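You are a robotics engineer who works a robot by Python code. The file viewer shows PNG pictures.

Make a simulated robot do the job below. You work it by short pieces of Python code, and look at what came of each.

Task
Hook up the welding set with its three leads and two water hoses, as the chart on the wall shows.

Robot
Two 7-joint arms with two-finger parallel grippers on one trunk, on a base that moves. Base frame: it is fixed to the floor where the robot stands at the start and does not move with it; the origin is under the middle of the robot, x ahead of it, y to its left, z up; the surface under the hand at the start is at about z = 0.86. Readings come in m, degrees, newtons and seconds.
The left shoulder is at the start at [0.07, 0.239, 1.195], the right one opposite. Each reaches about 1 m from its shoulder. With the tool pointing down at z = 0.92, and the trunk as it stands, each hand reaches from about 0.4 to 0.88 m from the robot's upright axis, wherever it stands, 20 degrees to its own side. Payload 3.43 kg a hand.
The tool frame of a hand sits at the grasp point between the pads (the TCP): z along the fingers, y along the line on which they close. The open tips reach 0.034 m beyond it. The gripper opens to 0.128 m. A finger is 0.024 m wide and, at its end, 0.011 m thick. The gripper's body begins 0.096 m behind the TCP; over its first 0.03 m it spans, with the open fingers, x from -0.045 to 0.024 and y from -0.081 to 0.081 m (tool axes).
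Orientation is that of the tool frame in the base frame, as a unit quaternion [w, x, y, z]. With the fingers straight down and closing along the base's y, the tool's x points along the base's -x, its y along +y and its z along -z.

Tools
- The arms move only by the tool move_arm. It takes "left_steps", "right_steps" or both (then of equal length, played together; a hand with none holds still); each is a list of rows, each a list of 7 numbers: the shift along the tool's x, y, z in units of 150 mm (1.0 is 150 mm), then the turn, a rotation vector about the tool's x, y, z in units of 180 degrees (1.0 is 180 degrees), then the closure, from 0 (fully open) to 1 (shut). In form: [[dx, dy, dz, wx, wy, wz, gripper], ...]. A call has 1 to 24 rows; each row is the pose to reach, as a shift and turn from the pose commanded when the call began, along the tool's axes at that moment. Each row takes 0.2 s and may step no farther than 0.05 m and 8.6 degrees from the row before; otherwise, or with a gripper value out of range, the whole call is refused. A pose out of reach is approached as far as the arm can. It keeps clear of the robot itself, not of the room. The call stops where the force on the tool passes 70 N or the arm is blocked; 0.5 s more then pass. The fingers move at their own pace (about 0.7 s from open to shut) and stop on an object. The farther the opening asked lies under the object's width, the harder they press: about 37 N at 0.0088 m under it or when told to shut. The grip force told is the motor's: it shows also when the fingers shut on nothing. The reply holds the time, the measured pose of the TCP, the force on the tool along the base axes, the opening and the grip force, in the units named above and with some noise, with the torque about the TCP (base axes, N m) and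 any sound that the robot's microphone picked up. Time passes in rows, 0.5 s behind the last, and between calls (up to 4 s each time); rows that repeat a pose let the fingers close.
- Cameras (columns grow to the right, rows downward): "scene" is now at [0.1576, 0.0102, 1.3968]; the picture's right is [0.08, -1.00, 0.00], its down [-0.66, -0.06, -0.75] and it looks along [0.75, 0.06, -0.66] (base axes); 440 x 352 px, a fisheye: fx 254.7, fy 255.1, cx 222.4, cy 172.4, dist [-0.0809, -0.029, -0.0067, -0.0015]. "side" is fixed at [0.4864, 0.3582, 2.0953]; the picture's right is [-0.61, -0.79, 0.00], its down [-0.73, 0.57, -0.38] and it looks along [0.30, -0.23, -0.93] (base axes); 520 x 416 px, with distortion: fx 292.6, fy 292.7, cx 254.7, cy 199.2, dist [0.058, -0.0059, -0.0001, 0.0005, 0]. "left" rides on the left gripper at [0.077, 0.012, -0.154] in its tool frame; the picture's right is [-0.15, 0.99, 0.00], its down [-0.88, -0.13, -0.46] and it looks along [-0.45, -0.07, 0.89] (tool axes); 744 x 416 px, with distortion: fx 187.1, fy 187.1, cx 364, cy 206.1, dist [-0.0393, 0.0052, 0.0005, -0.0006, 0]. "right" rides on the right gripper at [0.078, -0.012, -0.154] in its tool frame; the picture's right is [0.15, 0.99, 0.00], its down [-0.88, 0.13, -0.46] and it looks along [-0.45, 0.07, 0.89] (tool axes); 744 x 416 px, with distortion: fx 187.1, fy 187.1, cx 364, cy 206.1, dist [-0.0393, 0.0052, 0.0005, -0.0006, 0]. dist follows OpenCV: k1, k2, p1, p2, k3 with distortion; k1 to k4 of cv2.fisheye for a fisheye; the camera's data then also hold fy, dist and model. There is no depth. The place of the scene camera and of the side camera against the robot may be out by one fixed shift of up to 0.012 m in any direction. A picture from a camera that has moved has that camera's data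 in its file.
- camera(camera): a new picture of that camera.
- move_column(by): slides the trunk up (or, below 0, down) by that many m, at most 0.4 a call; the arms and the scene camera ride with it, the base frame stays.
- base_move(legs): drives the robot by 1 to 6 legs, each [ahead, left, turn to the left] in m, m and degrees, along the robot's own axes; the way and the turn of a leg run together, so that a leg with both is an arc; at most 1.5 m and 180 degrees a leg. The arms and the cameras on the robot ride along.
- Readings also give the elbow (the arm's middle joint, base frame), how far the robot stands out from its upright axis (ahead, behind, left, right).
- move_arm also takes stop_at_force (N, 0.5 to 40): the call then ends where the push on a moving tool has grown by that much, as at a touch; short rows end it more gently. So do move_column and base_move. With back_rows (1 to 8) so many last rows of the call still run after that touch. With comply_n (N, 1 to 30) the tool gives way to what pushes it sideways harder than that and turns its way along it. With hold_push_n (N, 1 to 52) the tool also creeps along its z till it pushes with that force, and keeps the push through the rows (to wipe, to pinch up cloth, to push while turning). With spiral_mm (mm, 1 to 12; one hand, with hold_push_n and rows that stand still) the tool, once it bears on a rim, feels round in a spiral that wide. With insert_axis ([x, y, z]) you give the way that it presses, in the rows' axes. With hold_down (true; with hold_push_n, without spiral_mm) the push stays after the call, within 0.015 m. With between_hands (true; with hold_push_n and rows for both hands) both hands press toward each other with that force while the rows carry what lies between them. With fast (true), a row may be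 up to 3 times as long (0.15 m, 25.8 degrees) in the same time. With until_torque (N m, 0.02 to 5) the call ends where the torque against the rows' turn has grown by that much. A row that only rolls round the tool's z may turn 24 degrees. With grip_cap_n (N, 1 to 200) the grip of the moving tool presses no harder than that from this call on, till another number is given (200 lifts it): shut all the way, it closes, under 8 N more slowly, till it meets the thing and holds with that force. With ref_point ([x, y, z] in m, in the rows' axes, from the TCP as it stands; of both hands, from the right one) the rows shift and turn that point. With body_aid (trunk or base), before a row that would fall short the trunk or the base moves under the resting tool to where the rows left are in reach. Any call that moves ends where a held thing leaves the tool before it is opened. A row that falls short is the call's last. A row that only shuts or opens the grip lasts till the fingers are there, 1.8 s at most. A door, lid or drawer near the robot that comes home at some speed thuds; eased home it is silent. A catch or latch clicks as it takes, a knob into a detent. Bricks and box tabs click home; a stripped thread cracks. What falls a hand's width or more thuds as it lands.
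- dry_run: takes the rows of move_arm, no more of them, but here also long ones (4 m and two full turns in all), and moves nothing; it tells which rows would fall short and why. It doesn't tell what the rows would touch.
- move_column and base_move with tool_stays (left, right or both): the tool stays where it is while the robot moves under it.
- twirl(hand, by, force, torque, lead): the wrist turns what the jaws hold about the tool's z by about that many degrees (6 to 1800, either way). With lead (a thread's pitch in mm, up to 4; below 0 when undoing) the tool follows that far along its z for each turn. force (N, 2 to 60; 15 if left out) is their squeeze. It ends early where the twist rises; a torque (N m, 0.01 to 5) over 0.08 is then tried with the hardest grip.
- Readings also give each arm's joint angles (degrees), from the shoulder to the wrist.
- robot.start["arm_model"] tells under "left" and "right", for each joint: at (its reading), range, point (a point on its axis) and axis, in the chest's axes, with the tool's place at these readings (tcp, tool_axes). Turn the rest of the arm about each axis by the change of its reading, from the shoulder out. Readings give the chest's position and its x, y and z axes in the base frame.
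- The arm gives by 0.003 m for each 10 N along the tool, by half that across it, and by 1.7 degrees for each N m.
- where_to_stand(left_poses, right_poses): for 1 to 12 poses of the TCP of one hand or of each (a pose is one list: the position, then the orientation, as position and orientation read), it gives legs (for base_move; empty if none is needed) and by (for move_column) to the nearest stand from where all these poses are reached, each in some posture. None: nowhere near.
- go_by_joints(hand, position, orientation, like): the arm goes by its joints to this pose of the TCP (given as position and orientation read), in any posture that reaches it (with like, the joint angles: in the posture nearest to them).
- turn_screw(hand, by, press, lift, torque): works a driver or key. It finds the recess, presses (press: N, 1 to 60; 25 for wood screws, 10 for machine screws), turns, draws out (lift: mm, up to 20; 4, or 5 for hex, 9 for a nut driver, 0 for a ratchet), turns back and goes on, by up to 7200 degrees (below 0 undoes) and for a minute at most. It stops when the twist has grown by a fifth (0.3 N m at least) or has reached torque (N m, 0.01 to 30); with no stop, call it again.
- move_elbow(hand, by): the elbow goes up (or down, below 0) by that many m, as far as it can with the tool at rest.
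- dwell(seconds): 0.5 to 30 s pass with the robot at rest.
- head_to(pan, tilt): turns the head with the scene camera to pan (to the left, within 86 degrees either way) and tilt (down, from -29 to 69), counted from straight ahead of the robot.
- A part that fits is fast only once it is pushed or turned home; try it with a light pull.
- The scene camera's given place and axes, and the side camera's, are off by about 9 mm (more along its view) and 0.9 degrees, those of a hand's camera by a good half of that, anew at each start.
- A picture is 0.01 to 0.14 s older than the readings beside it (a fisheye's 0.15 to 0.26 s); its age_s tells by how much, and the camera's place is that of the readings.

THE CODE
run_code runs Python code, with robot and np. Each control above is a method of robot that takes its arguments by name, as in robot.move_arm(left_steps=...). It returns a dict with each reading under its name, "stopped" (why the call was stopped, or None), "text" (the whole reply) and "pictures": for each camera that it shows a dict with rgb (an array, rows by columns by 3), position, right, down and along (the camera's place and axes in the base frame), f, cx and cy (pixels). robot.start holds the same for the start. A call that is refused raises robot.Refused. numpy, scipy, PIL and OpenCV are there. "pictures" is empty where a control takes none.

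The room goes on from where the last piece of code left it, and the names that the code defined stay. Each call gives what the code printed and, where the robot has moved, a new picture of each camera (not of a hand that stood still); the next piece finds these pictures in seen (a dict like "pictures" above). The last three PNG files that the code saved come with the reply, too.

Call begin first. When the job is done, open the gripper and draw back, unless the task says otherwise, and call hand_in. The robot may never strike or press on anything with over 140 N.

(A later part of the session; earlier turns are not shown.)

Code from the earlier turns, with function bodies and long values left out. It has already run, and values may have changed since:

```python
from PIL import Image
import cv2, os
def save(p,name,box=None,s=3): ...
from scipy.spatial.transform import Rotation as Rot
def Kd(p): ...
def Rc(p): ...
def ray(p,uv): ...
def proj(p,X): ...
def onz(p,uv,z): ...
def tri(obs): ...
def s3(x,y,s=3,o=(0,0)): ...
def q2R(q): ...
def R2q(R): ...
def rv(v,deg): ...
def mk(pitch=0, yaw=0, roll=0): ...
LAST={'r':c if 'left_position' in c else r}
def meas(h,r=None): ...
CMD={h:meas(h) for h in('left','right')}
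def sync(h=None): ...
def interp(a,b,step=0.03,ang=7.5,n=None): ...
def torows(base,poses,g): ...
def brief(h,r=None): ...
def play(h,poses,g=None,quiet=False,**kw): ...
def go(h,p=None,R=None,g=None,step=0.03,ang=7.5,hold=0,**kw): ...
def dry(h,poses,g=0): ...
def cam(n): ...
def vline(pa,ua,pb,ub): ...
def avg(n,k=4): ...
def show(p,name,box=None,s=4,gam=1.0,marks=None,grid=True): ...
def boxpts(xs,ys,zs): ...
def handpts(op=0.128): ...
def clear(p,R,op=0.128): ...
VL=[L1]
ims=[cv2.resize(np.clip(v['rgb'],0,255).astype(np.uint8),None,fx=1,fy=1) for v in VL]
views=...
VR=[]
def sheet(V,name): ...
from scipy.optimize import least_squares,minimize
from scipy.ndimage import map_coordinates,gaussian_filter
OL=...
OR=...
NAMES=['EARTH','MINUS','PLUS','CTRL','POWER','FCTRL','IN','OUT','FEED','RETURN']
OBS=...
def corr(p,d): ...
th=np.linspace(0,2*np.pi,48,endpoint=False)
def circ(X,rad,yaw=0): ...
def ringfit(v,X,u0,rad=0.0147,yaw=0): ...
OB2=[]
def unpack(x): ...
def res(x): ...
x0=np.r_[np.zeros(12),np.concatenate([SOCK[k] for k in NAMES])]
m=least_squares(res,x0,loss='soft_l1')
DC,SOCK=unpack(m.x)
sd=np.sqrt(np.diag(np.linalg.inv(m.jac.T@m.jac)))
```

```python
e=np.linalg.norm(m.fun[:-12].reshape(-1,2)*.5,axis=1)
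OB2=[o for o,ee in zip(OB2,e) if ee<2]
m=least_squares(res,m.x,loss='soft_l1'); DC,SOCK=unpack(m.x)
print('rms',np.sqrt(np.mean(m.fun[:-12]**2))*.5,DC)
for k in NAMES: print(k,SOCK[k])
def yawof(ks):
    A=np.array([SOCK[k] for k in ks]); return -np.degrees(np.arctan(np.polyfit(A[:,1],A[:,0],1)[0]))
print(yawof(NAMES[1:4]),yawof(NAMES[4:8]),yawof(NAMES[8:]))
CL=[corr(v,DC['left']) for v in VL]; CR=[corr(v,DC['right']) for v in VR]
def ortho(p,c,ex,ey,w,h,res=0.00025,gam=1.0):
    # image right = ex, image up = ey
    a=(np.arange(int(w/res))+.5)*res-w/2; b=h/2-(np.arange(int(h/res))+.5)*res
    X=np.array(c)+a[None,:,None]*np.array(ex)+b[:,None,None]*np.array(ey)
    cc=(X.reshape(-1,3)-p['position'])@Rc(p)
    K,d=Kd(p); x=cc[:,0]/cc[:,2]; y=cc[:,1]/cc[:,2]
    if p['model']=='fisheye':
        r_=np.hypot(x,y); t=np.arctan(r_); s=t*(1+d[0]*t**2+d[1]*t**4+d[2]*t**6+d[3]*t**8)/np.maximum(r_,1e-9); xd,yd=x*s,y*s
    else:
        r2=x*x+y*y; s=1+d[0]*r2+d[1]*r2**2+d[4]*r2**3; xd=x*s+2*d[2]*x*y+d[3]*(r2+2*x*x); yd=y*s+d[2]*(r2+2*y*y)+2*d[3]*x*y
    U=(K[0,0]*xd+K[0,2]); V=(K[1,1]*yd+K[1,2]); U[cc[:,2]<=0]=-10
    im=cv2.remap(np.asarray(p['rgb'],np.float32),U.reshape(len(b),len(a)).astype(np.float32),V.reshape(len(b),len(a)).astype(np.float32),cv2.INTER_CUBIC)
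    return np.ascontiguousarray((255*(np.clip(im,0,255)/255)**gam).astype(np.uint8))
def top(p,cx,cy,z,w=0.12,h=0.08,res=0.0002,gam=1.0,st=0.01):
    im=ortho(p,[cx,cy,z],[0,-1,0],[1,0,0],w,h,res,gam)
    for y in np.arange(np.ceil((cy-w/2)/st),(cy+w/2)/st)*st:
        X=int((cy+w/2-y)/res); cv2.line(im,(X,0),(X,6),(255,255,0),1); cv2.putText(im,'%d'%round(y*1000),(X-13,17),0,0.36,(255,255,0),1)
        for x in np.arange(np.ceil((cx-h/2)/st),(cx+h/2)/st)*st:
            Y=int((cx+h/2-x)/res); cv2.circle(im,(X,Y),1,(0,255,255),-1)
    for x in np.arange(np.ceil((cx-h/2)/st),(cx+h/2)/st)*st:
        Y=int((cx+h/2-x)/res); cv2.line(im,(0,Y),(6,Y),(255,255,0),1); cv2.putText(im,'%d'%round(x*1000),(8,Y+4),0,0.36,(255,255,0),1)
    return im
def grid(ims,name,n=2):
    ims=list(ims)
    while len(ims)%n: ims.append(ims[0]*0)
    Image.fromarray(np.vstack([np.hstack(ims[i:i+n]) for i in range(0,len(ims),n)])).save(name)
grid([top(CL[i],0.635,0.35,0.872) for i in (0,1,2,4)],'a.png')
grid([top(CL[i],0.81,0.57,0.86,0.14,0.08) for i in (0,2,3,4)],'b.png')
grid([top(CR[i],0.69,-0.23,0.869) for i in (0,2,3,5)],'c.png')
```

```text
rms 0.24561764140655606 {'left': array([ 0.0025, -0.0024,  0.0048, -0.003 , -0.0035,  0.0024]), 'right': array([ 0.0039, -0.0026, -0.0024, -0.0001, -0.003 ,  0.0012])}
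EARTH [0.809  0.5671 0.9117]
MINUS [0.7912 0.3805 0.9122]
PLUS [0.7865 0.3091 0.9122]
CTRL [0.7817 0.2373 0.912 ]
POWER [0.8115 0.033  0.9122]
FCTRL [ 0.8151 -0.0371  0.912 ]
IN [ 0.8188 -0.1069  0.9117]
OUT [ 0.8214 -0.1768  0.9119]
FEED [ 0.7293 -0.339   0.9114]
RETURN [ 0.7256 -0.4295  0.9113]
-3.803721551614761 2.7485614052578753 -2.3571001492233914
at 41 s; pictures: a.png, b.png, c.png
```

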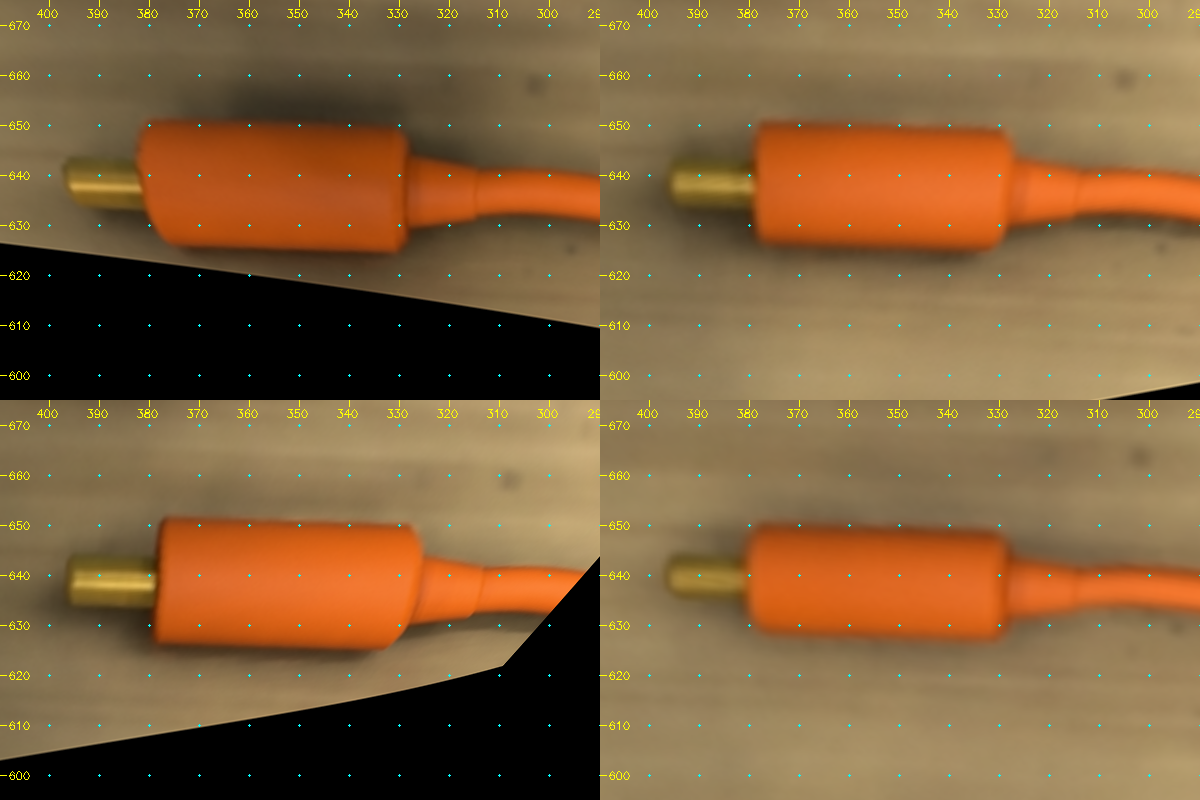

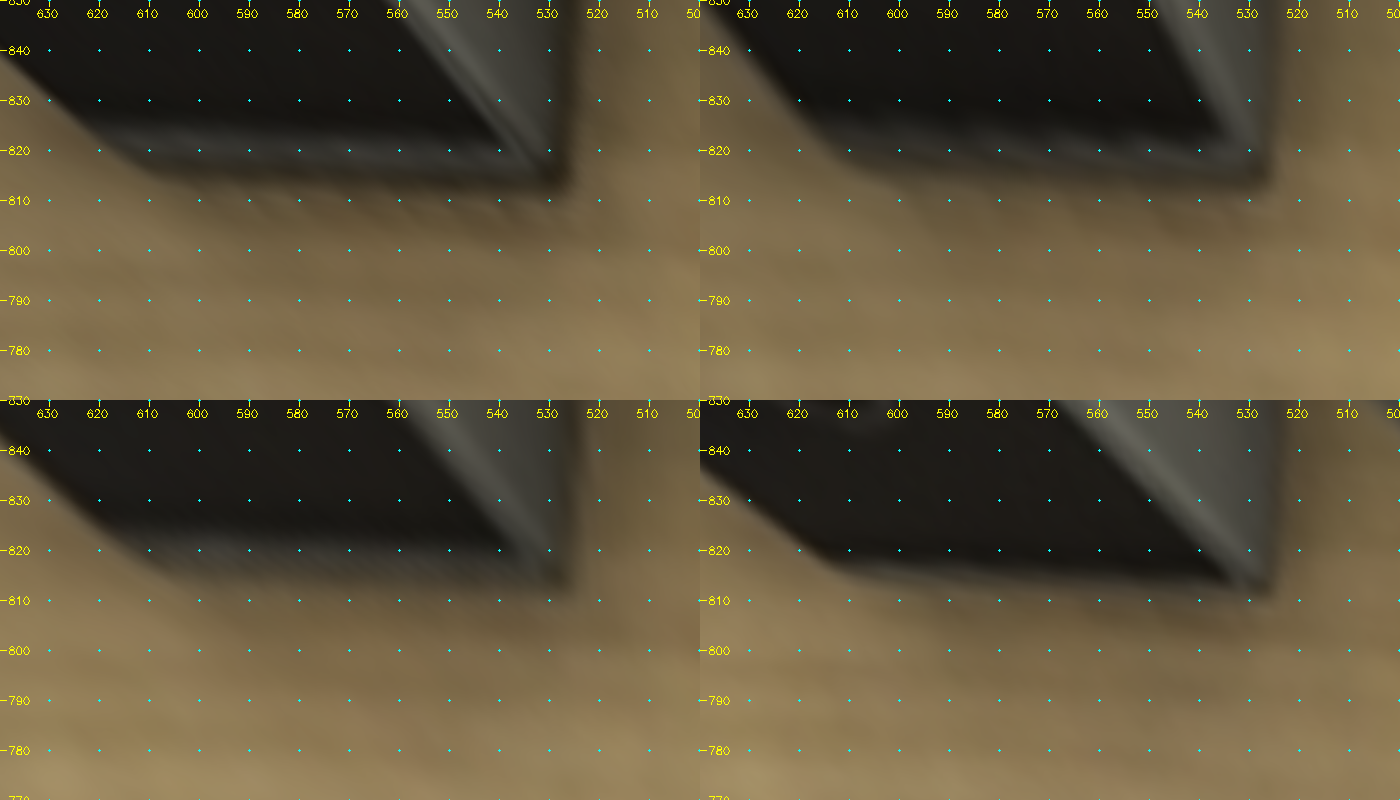

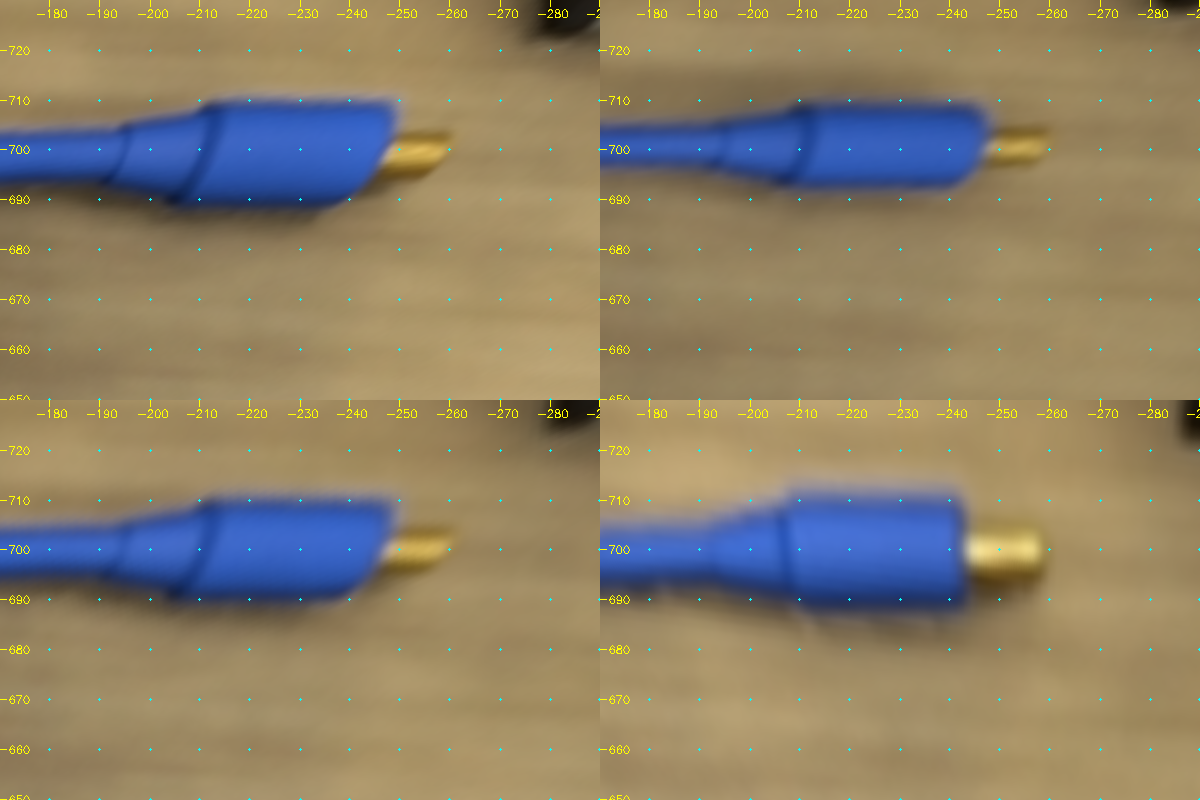

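```python
YAW=dict(EARTH=-2.9,MINUS=-3.8,PLUS=-3.8,CTRL=-3.8,POWER=2.8,FCTRL=2.8,IN=2.8,OUT=2.8,FEED=-2.4,RETURN=-2.4)
TAB=0.862; PIT=20
def dirv(y): return np.array([np.cos(np.radians(y)),np.sin(np.radians(y)),0.])
def clo(op): return float(np.clip(1-op/0.128,0,1))
def look(h,k=3): return corr(avg(h,k),DC[h])
def pickpose(F,yaw,b,gap=0.0015,pit=None):
    pit=PIT if pit is None else pit
    R=mk(pit,yaw); T=np.array([F[0],F[1],TAB+gap+0.012*np.sin(np.radians(pit))])-b*dirv(yaw)
    return T-0.034*R[:,2],R
def settle(h,p,R,n=3,tol=0.0005,quiet=True):
    # bring the measured pose to (p,R)
    for i in range(n):
        pm,Rm=meas(h); e=np.array(p)-pm; er=Rot.from_matrix(R@Rm.T).as_rotvec()
        if np.linalg.norm(e)<tol and np.linalg.norm(er)<np.radians(0.4): break
        if np.linalg.norm(e)>0.012: print('settle: too far',e); break
        play(h,[(CMD[h][0]+0.8*e,Rot.from_rotvec(0.8*er).as_matrix()@CMD[h][1])]*3,quiet=True)
    pm,Rm=meas(h); print('settled err mm',np.round((pm-np.array(p))*1000,1),'deg',np.round(np.degrees(Rot.from_matrix(Rm@R.T).as_rotvec()),1))
go('right',[0.56,-0.30,1.06],mk(20,-20,0))
p,R=pickpose([0.6385,0.379],88.5,0.024)
dry('left',[(p+[0,0,0.1],R),(p,R),(p+[0,0.22,0.01],R)])
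go('left',p+[0,0,0.10],R,g=clo(0.045))
go('left',p+[0,0,0.035],R,step=0.015,hold=3)
v=look('left'); show(v,'a.png',(250,60,480,260),5)
grid([top(v,0.635,0.35,0.8725)],'b.png',1)
```

```text
right p [ 0.5581 -0.3005  1.0597] F [0.5, 0.3, -0.1] T [-0.01, -0.02, -0.03] op 0.1281 gf 0.0 | J [120, 54, -112, 125, -95, 81, -91] elb [ 0.32 -0.57  1.32] stop: None ["right joints allow a turn about the tool's z of: [260.0, -80.0]"]
every row is in reach
left p [0.637  0.3405 1.0004] F [-0.9, -0.8, -0.6] T [-0.01, -0.02, -0.03] op 0.0446 gf 0.0 | J [98, 43, -98, 96, 83, -102, 140] elb [0.4  0.51 1.24] stop: None ["left joints allow a turn about the tool's z of: [310.0, -30.0]"]
left p [0.6379 0.3411 0.9343] F [-0.2, 0.0, 0.7] T [-0.01, 0.01, -0.02] op 0.0446 gf 0.1 | J [94, 43, -101, 96, 79, -97, 142] elb [0.41 0.51 1.21] stop: None ["left joints allow a turn about the tool's z of: [310.0, -30.0]"]
at 48 s; pictures: scene, right, left, side, a.png, b.png
```

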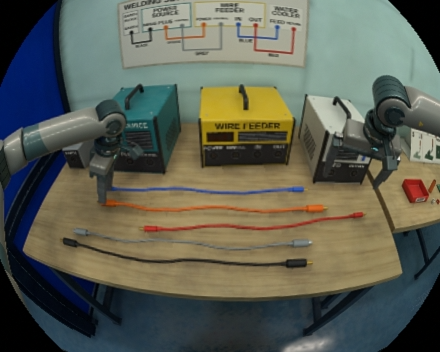

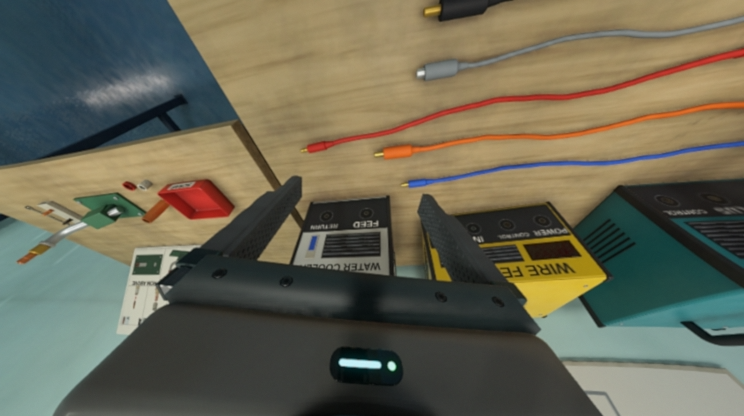

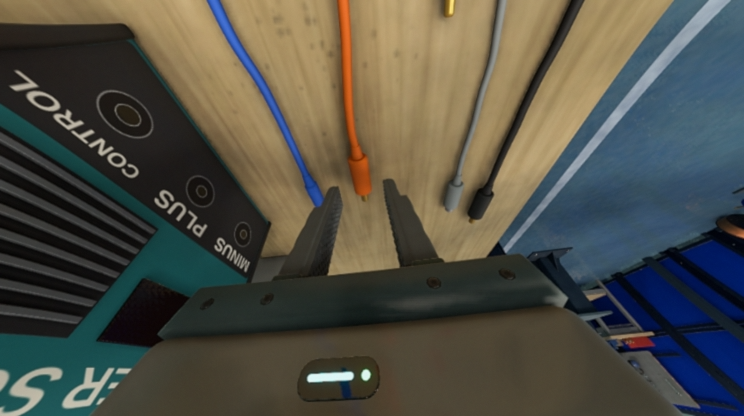

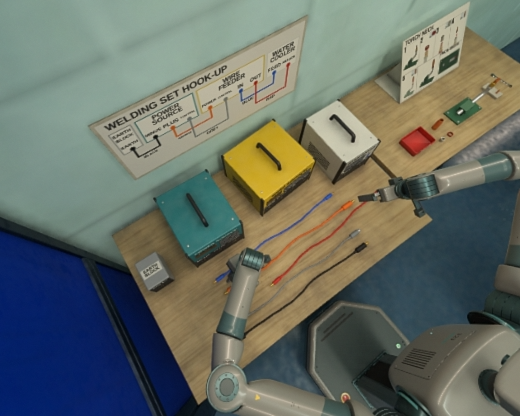

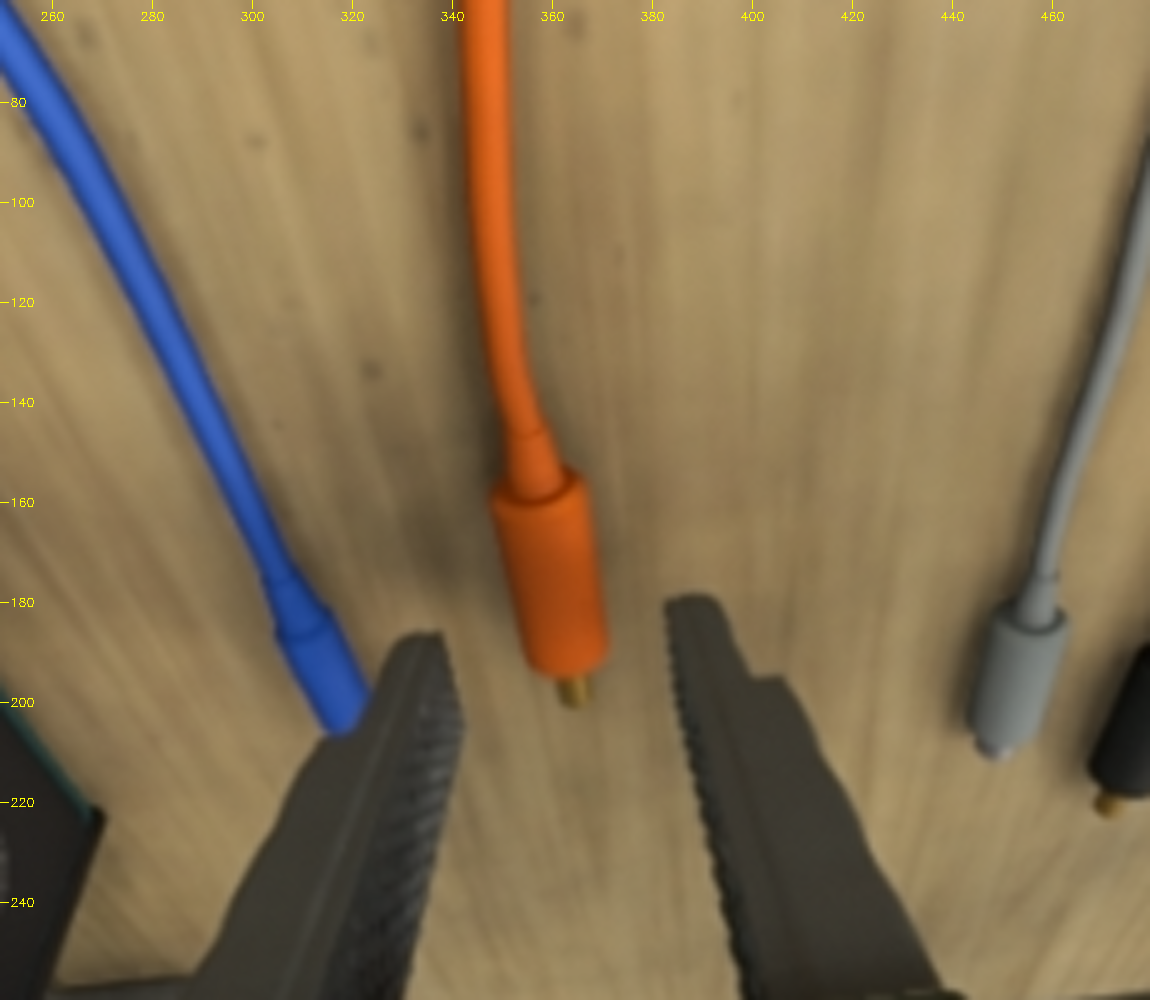

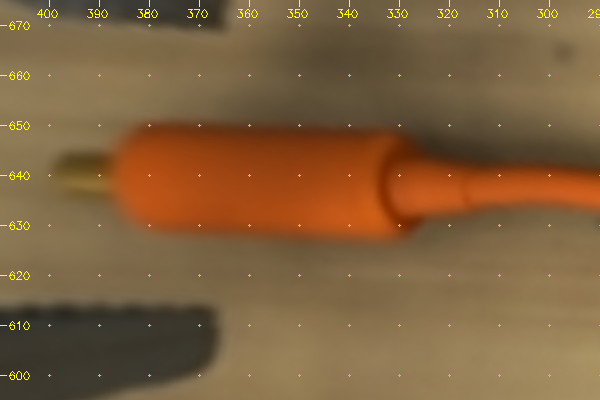

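```python
p,R=pickpose([0.6393,0.379],88.5,0.024)
go('left',p+[0,0,0.008],R,step=0.01,hold=2); settle('left',p+[0,0,0.008],R)
r=go('left',CMD['left'][0]-[0,0,0.013],step=0.001,stop_at_force=3)
print('nominal',p,'now',meas('left')[0])
```

```text
left p [0.6382 0.3424 0.9093] F [-0.4, 0.5, 0.6] T [0.0, 0.04, -0.02] op 0.0446 gf 0.1 | J [91, 42, -101, 96, 77, -95, 142] elb [0.41 0.51 1.2 ] stop: None ["left joints allow a turn about the tool's z of: [310.0, -30.0]"]
settled err mm [-1.8 -1.2 -0.6] deg [0.  0.1 0. ]
left p [0.6383 0.3434 0.8956] F [-0.2, 1.8, 2.1] T [0.04, 0.0, 0.02] op 0.0446 gf 0.0 | J [91, 42, -103, 95, 77, -94, 142] elb [0.41 0.51 1.19] stop: None ["left joints allow a turn about the tool's z of: [310.0, -30.0]"]
nominal [0.6384 0.3434 0.8996] now [0.6383 0.3434 0.8956]
at 55 s; pictures: scene, left, side
```

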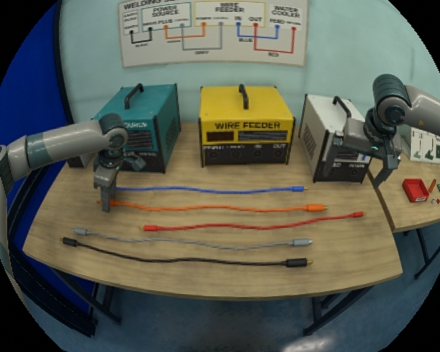

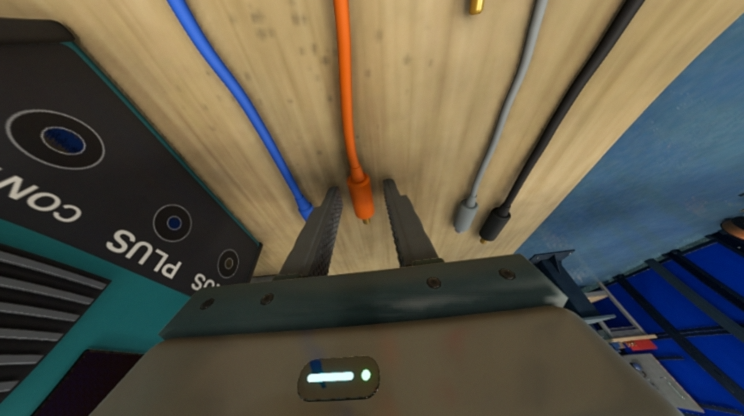

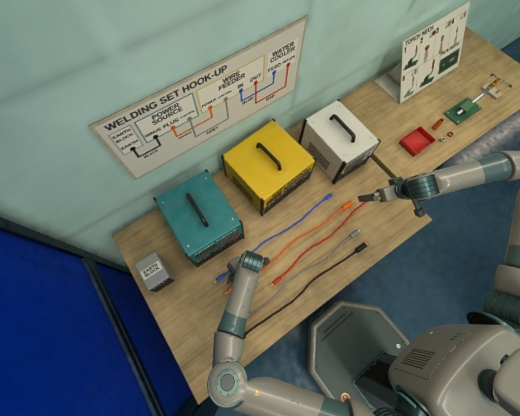

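```python
print('CMD',CMD['left'][0])
for i in range(4):
    r=robot.dwell(seconds=0.5); LAST['r']=r; print(r['left_position'],r['left_orientation'],r['left_contact_force'])
for dz in (0.001,0.001,0.001,0.001,-0.001):
    r=play('left',[(CMD['left'][0]+[0,0,dz],CMD['left'][1])]*3,quiet=True); print(CMD['left'][0],r['left_position'],r['left_contact_force'])
```

```text
CMD [0.6375 0.3444 0.8943]
[0.6383, 0.3434, 0.8956] [0.124, -0.688, 0.705, 0.122] [0.9, 0.1, 2.1]
[0.6383, 0.3433, 0.8956] [0.124, -0.688, 0.705, 0.122] [-0.5, 2.1, 2.3]
[0.6383, 0.3434, 0.8956] [0.124, -0.688, 0.705, 0.122] [0.1, 1.2, 2.1]
[0.6383, 0.3434, 0.8956] [0.124, -0.688, 0.705, 0.122] [0.0, 1.2, 2.2]
[0.6375 0.3444 0.8953] [0.6384, 0.3433, 0.8956] [0.1, 0.4, 0.5]
[0.6375 0.3444 0.8963] [0.6397, 0.3419, 0.8962] [0.4, 0.2, -0.2]
[0.6375 0.3444 0.8973] [0.6372, 0.3422, 0.8977] [0.4, 0.7, 1.0]
[0.6375 0.3444 0.8983] [0.6388, 0.3422, 0.8995] [0.4, 0.8, -0.3]
[0.6375 0.3444 0.8973] [0.6385, 0.3422, 0.8996] [-0.9, 0.4, 0.6]
at 60 s; pictures: scene, side
```

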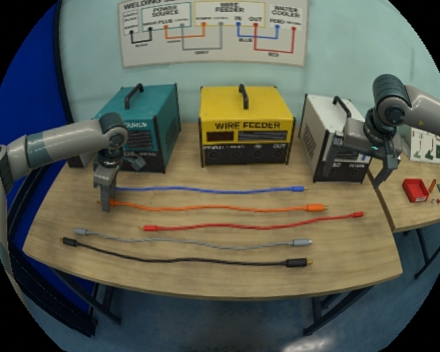

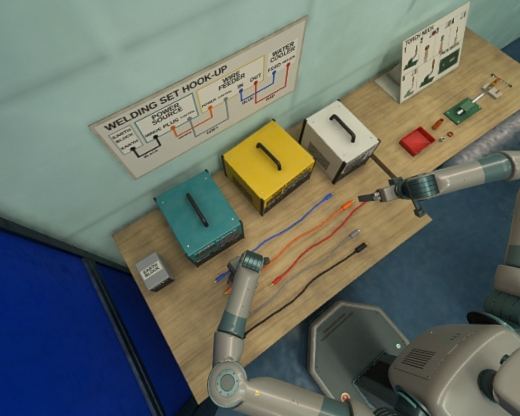

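```python
go('left',CMD['left'][0]-[0,0,0.0015],hold=2)
play('left',[CMD['left']]*5,g=1.0)
v=look('left'); show(v,'a.png',(300,130,430,250),8)
p0=CMD['left'][0].copy()
go('left',p0+[0,0.01,0.02],step=0.01)
go('left',p0+[0,0.12,0.02],step=0.015)
```

```text
left p [0.6374 0.3422 0.8959] F [0.1, 0.4, 0.7] T [-0.05, 0.0, -0.03] op 0.0446 gf 0.0 | J [91, 42, -103, 95, 77, -94, 142] elb [0.41 0.5  1.19] stop: None ["left joints allow a turn about the tool's z of: [310.0, -30.0]"]
left p [0.6375 0.3425 0.8959] F [0.0, -0.2, 0.2] T [-0.01, -0.04, 0.0] op 0.0191 gf 37.0 | J [91, 42, -103, 95, 77, -94, 142] elb [0.41 0.5  1.19] stop: None ["left joints allow a turn about the tool's z of: [310.0, -30.0]"]
left p [0.6382 0.3529 0.917 ] F [0.8, 0.0, -0.5] T [0.01, 0.01, -0.01] op 0.0191 gf 36.8 | J [92, 44, -102, 96, 78, -95, 141] elb [0.4  0.51 1.2 ] stop: None ["left joints allow a turn about the tool's z of: [310.0, -30.0]"]
left p [0.6377 0.4626 0.9163] F [-0.1, -0.5, -0.6] T [0.03, 0.0, 0.0] op 0.0191 gf 37.3 | J [92, 53, -102, 92, 75, -92, 128] elb [0.35 0.56 1.2 ] stop: None ["left joints allow a turn about the tool's z of: [300.0, -40.0]"]
at 66 s; pictures: scene, left, side, a.png
```

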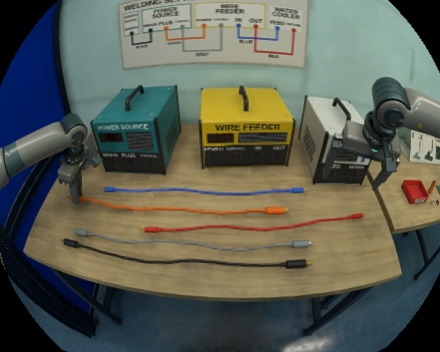

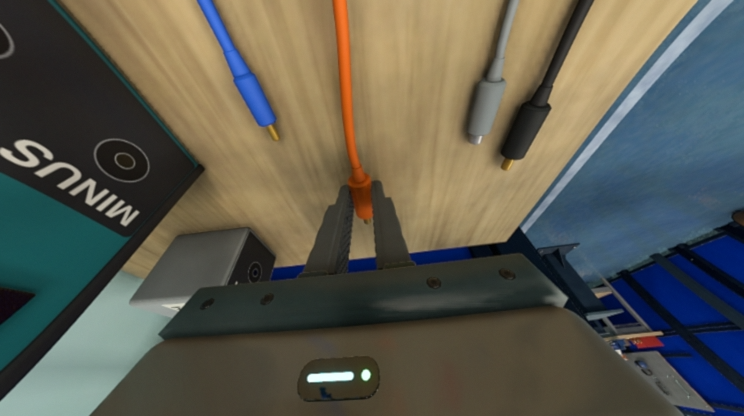

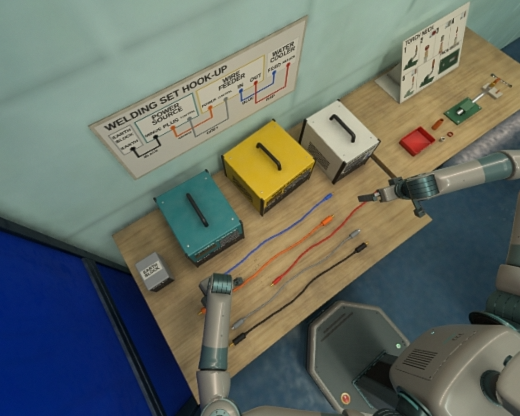

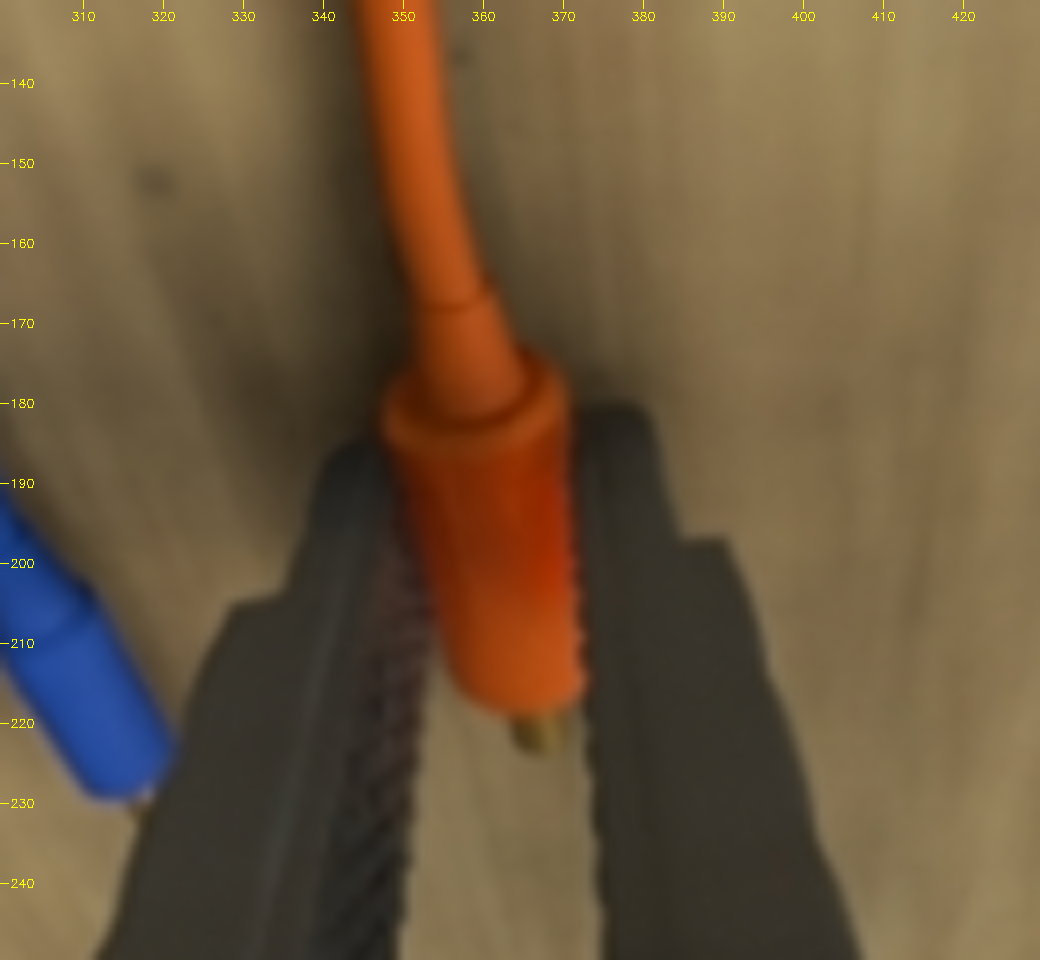

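```python
go('left',p0+[0,0.23,0.02],step=0.015)
go('left',p0+[0,0.225,0.002],step=0.005,hold=2)
play('left',[CMD['left']]*4,g=clo(0.045))
go('left',p0+[0,0.22,0.06],step=0.015)
go('left',[0.60,0.40,1.05],mk(20,60))
```

```text
left p [0.6394 0.5722 0.9163] F [0.4, -0.2, -1.2] T [-0.02, -0.03, 0.02] op 0.0191 gf 37.3 | J [91, 59, -101, 83, 73, -87, 114] elb [0.32 0.59 1.2 ] stop: None ["left joints allow a turn about the tool's z of: [280.0, -60.0]"]
left p [0.637  0.5679 0.8996] F [-0.5, -0.5, 0.2] T [0.03, 0.04, -0.02] op 0.0191 gf 37.3 | J [89, 59, -101, 83, 72, -86, 115] elb [0.32 0.59 1.2 ] stop: None ["left joints allow a turn about the tool's z of: [290.0, -60.0]"]
left p [0.6381 0.568  0.898 ] F [-1.6, 0.4, 0.5] T [-0.01, -0.01, 0.06] op 0.0451 gf 0.0 | J [89, 59, -101, 83, 72, -86, 115] elb [0.32 0.59 1.2 ] stop: None ["left joints allow a turn about the tool's z of: [290.0, -60.0]"]
left p [0.6387 0.5627 0.9582] F [-0.5, -0.4, -0.5] T [0.02, -0.03, 0.0] op 0.0451 gf 0.3 | J [94, 59, -100, 84, 74, -92, 114] elb [0.32 0.59 1.22] stop: None ["left joints allow a turn about the tool's z of: [280.0, -60.0]"]
left p [0.5984 0.3984 1.0531] F [-0.4, 0.8, -0.2] T [-0.04, -0.01, 0.0] op 0.0451 gf 0.0 | J [104, 56, -97, 110, 80, -99, 112] elb [0.33 0.58 1.26] stop: None ["left joints allow a turn about the tool's z of: [280.0, -60.0]"]
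at 74 s; pictures: scene, left, side
```

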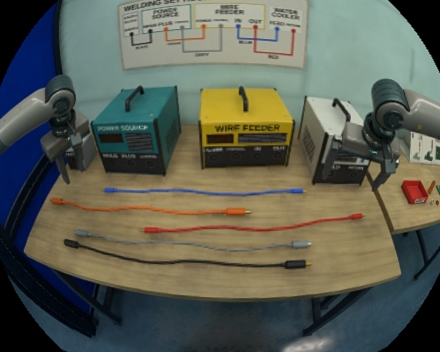

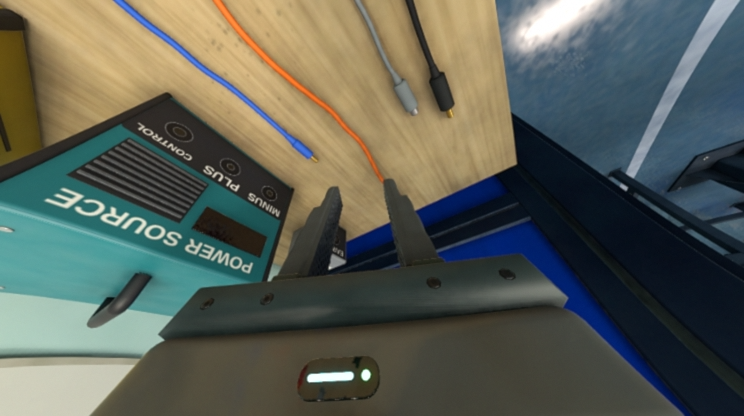

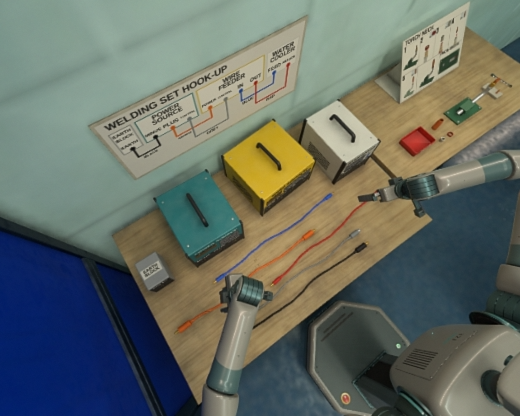

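```python
SPEC={'hose':dict(r=0.008,L=0.036,pr=0.003,pl=0.015,b=0.019),'lead':dict(r=0.0107,L=0.050,pr=0.004,pl=0.017,b=0.024),'ctrl':dict(r=0.010,L=0.044,pr=0.006,pl=0.012,b=0.022)}
def plugpts(F,a,sp):
    a=np.array(a,float); u=np.cross(a,[0,0,1.]); u/=np.linalg.norm(u); w=np.cross(u,a)
    C=np.outer(np.cos(th),u)+np.outer(np.sin(th),w); F=np.array(F,float)
    return [F+sp['r']*C,F-sp['L']*a+sp['r']*C,F+sp['pl']*a+sp['pr']*C]
def overlay(v,F,a,sp,half=45,s=8,gam=0.8,extra=None):
    c=proj(v,np.array(F)-0.012*np.array(a)); x0=int(np.clip(c[0]-half,0,v['rgb'].shape[1]-2*half)); y0=int(np.clip(c[1]-half,0,v['rgb'].shape[0]-2*half))
    im=show(v,None,(x0,y0,x0+2*half,y0+2*half),s,gam)
    for Cc,col in [(c_,(0,255,0)) for c_ in plugpts(F,a,sp)]+[(e,(255,0,255)) for e in (extra or [])]:
        for u in proj(v,Cc)[::2]: cv2.circle(im,(int(round((u[0]-x0+.5)*s-.5)),int(round((u[1]-y0+.5)*s-.5))),1,col,-1)
    return im
def hover(h,F,yaw,kind,op=0.04,via=0.10):
    sp=SPEC[kind]; p,R=pickpose(F,yaw,sp['b'],gap=-0.001)
    print('clear',clear(p,R,op)[:5])
    go(h,p+[0,0,via],R,g=clo(op)); go(h,p+[0,0,0.03],R,step=0.015,hold=3)
    v=look(h); F3=[F[0],F[1],TAB+sp['r']]
    grid([overlay(v,F3,dirv(yaw),sp),top(v,F[0],F[1],TAB+sp['r'],0.144,0.144)],'a.png'); return v
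p,R=pickpose([0.7003,-0.2435],-90,0.019,gap=-0.001)
dry('right',[(p+[0,0,0.1],R),(p,R)])
v=hover('right',[0.7003,-0.2435],-90,'hose')
```

```text
every row is in reach
clear [0.5891 0.2427 0.0297 0.0592 0.7875]
right p [ 0.7001 -0.2131  0.998 ] F [0.5, 1.2, 0.1] T [0.0, 0.03, 0.03] op 0.0404 gf 0.1 | J [105, 22, -113, 79, -85, 92, -36] elb [ 0.47 -0.37  1.29] stop: None ["right joints allow a turn about the tool's z of: [210.0, -130.0]"]
right p [ 0.6985 -0.2137  0.9276] F [0.3, 0.2, -0.6] T [0.01, 0.03, 0.03] op 0.0404 gf 0.0 | J [100, 22, -116, 79, -88, 86, -34] elb [ 0.47 -0.37  1.26] stop: None ["right joints allow a turn about the tool's z of: [210.0, -130.0]"]
Traceback (most recent call last):
  File "code17", line 21, in <module>
    v=hover('right',[0.7003,-0.2435],-90,'hose')
  File "code17", line 18, in hover
    grid([overlay(v,F3,dirv(yaw),sp),top(v,F[0],F[1],TAB+sp['r'],0.144,0.144)],'a.png'); return v
    ~~~~^^^^^^^^^^^^^^^^^^^^^^^^^^^^^^^^^^^^^^^^^^^^^^^^^^^^^^^^^^^^^^^^^^^^^^^^^^^^^^^
  File "code11", line 36, in grid
    Image.fromarray(np.vstack([np.hstack(ims[i:i+n]) for i in range(0,len(ims),n)])).save(name)
                               ~~~~~~~~~^^^^^^^^^^^^
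ValueError: all the input array dimensions except for the concatenation axis must match exactly, but along dimension 0, the array at index 0 has size 720 and the array at index 1 has size 719
at 78 s; pictures: scene, right, side
```

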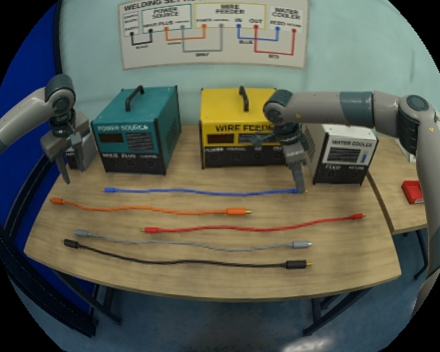

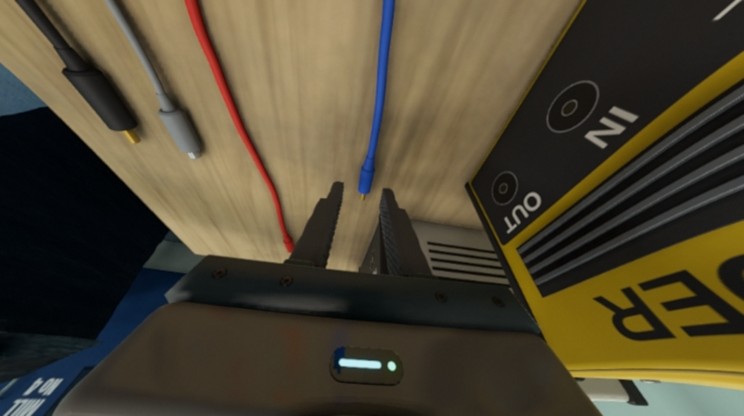

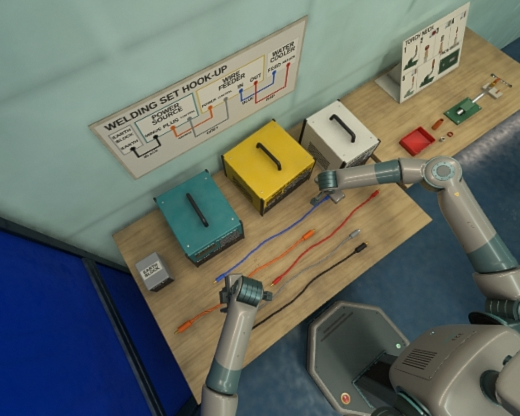

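```python
def grid(ims,name,n=2):
    ims=list(ims); H=max(i.shape[0] for i in ims); W=max(i.shape[1] for i in ims)
    ims=[np.pad(i,((0,H-i.shape[0]),(0,W-i.shape[1]),(0,0))) for i in ims]
    while len(ims)%n: ims.append(ims[0]*0)
    Image.fromarray(np.vstack([np.hstack(ims[i:i+n]) for i in range(0,len(ims),n)])).save(name)
v=look('right'); F=[0.7003,-0.2435,TAB+0.008]
grid([overlay(v,F,dirv(-90),SPEC['hose'],half=30,s=12),top(v,F[0],F[1],F[2],0.144,0.144)],'a.png')
```

```text
at 78 s; pictures: a.png
```

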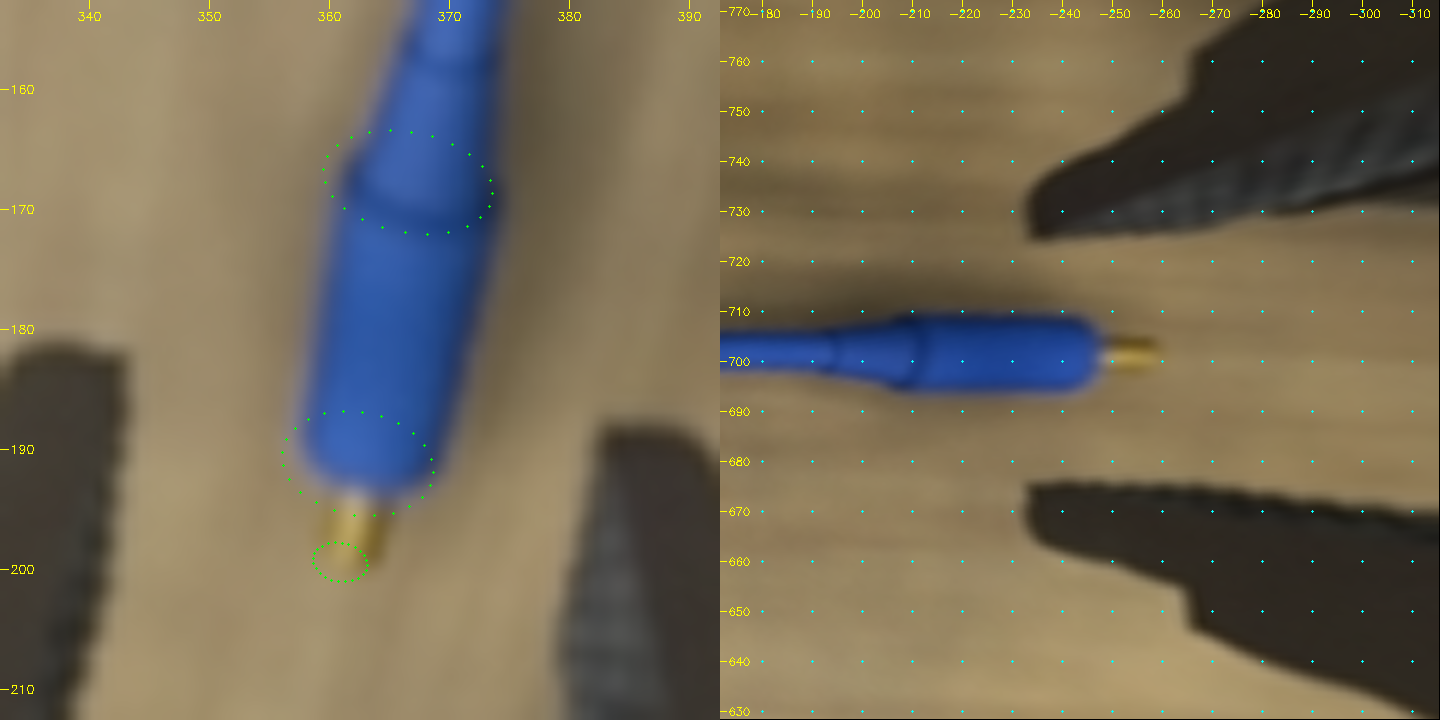

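```python
SPEC['hose'].update(r=0.0075,L=0.035); TABV=0.8617
HOLD={}
def grasp(h,F,yaw,kind,z=None):
    sp=SPEC[kind]; p,R=pickpose(F,yaw,sp['b'],gap=-0.0012)
    go(h,p+[0,0,0.01],R,step=0.01,quiet=True)
    go(h,p,R,step=0.003,hold=2,stop_at_force=5)
    if meas(h)[0][2]-p[2]>0.0012 and not LAST['r']['stopped']:
        go(h,CMD[h][0]-[0,0,meas(h)[0][2]-p[2]],step=0.003,hold=2,stop_at_force=5)
    play(h,[CMD[h]]*6,g=1.0)
    pm,Rm=meas(h); F3=np.array([F[0],F[1],TABV+sp['r'] if z is None else z])
    Ft=Rm.T@(F3-pm); Ft[1]=0; a=Rm.T@dirv(yaw); a[1]=0; a/=np.linalg.norm(a)
    HOLD[h]=dict(F=Ft,a=a,kind=kind); print('in hand',Ft,a)
def held(h):
    pm,Rm=meas(h); return pm+Rm@HOLD[h]['F'],Rm@HOLD[h]['a']
def plugpose(h,F,yaw):
    a=HOLD[h]['a']; pit=np.degrees(np.arctan2(a[2],-a[0])); R=mk(pit,yaw)
    return np.array(F)-R@HOLD[h]['F'],R
def front(h,name,d,dz=0): # pin tip d in front of the socket
    sp=SPEC[HOLD[h]['kind']]
    return plugpose(h,SOCK[name]-(d+sp['pl'])*dirv(YAW[name])+[0,0,dz],YAW[name])
def sockerr(h,name):
    F,a=held(h); n=dirv(YAW[name]); l=np.cross([0,0,1],n); tip=F+a*SPEC[HOLD[h]['kind']]['pl']-SOCK[name]
    e=np.array([tip@n,tip@l,tip[2]])*1000
    print('tip vs socket mm (in,left,up)',np.round(e,1),'face gap',round(-(F-SOCK[name])@n*1000,1),'axis deg',np.round(np.degrees([a@l,a[2]]),1)); return e
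def heldview(h,name=None,fn='a.png'):
    v=look(h); F,a=held(h); sp=SPEC[HOLD[h]['kind']]
    ex=[circ(SOCK[name],0.0147,np.radians(YAW[name]))] if name else None
    grid([overlay(v,F,a,sp,half=36,s=10,extra=ex),overlay(v,F,a,dict(sp,r=0,pr=0),half=36,s=10,gam=0.6)],fn); return v
grasp('right',[0.7015,-0.2425],-90,'hose')
p0,R0_=CMD['right']
go('right',p0+[0,0,0.04],step=0.01)
go('right',*plugpose('right',[0.665,-0.29,0.925],-50),step=0.015,ang=6)
p,R=front('right','FEED',0.02); print(clear(p,R,0.02))
go('right',p,R,step=0.01,ang=6,hold=3)
sockerr('right','FEED'); v=heldview('right','FEED')
```

```text
right p [ 0.7011 -0.2117  0.8976] F [-0.8, -0.4, 0.4] T [-0.04, -0.06, 0.03] op 0.0404 gf 0.0 | J [97, 21, -116, 78, -90, 84, -34] elb [ 0.48 -0.37  1.24] stop: None ["right joints allow a turn about the tool's z of: [200.0, -130.0]"]
right p [ 0.7014 -0.2117  0.8976] F [-0.8, -0.2, 0.3] T [-0.01, -0.02, 0.0] op 0.0137 gf 37.6 | J [97, 21, -116, 78, -90, 85, -34] elb [ 0.48 -0.36  1.24] stop: None ["right joints allow a turn about the tool's z of: [200.0, -130.0]"]
in hand [-0.0192  0.      0.0373] [-0.939   0.      0.3438]
right p [ 0.7008 -0.2103  0.9372] F [0.4, 0.0, -0.1] T [0.01, 0.0, 0.01] op 0.0137 gf 36.9 | J [100, 22, -115, 79, -88, 87, -35] elb [ 0.47 -0.37  1.26] stop: None ["right joints allow a turn about the tool's z of: [210.0, -130.0]"]
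right p [ 0.6455 -0.268   0.9535] F [0.0, -0.2, -0.9] T [0.04, 0.01, -0.03] op 0.0137 gf 37.3 | J [106, 37, -118, 106, -101, 79, -61] elb [ 0.42 -0.48  1.29] stop: None ["right joints allow a turn about the tool's z of: [240.0, -110.0]"]
[0.7993 0.456  0.1396 0.0426 0.9876 0.0438]
right p [ 0.6634 -0.3365  0.9409] F [0.1, 1.5, -0.8] T [0.04, -0.02, -0.1] op 0.0137 gf 36.5 | J [108, 52, -121, 106, -103, 60, -119] elb [ 0.35 -0.56  1.27] stop: None ["right joints allow a turn about the tool's z of: [300.0, -50.0]"]
tip vs socket mm (in,left,up) [-20.1  -0.5   1.1] face gap 35.1 axis deg [-0.1  0.1]
at 88 s; pictures: scene, right, side, a.png
```

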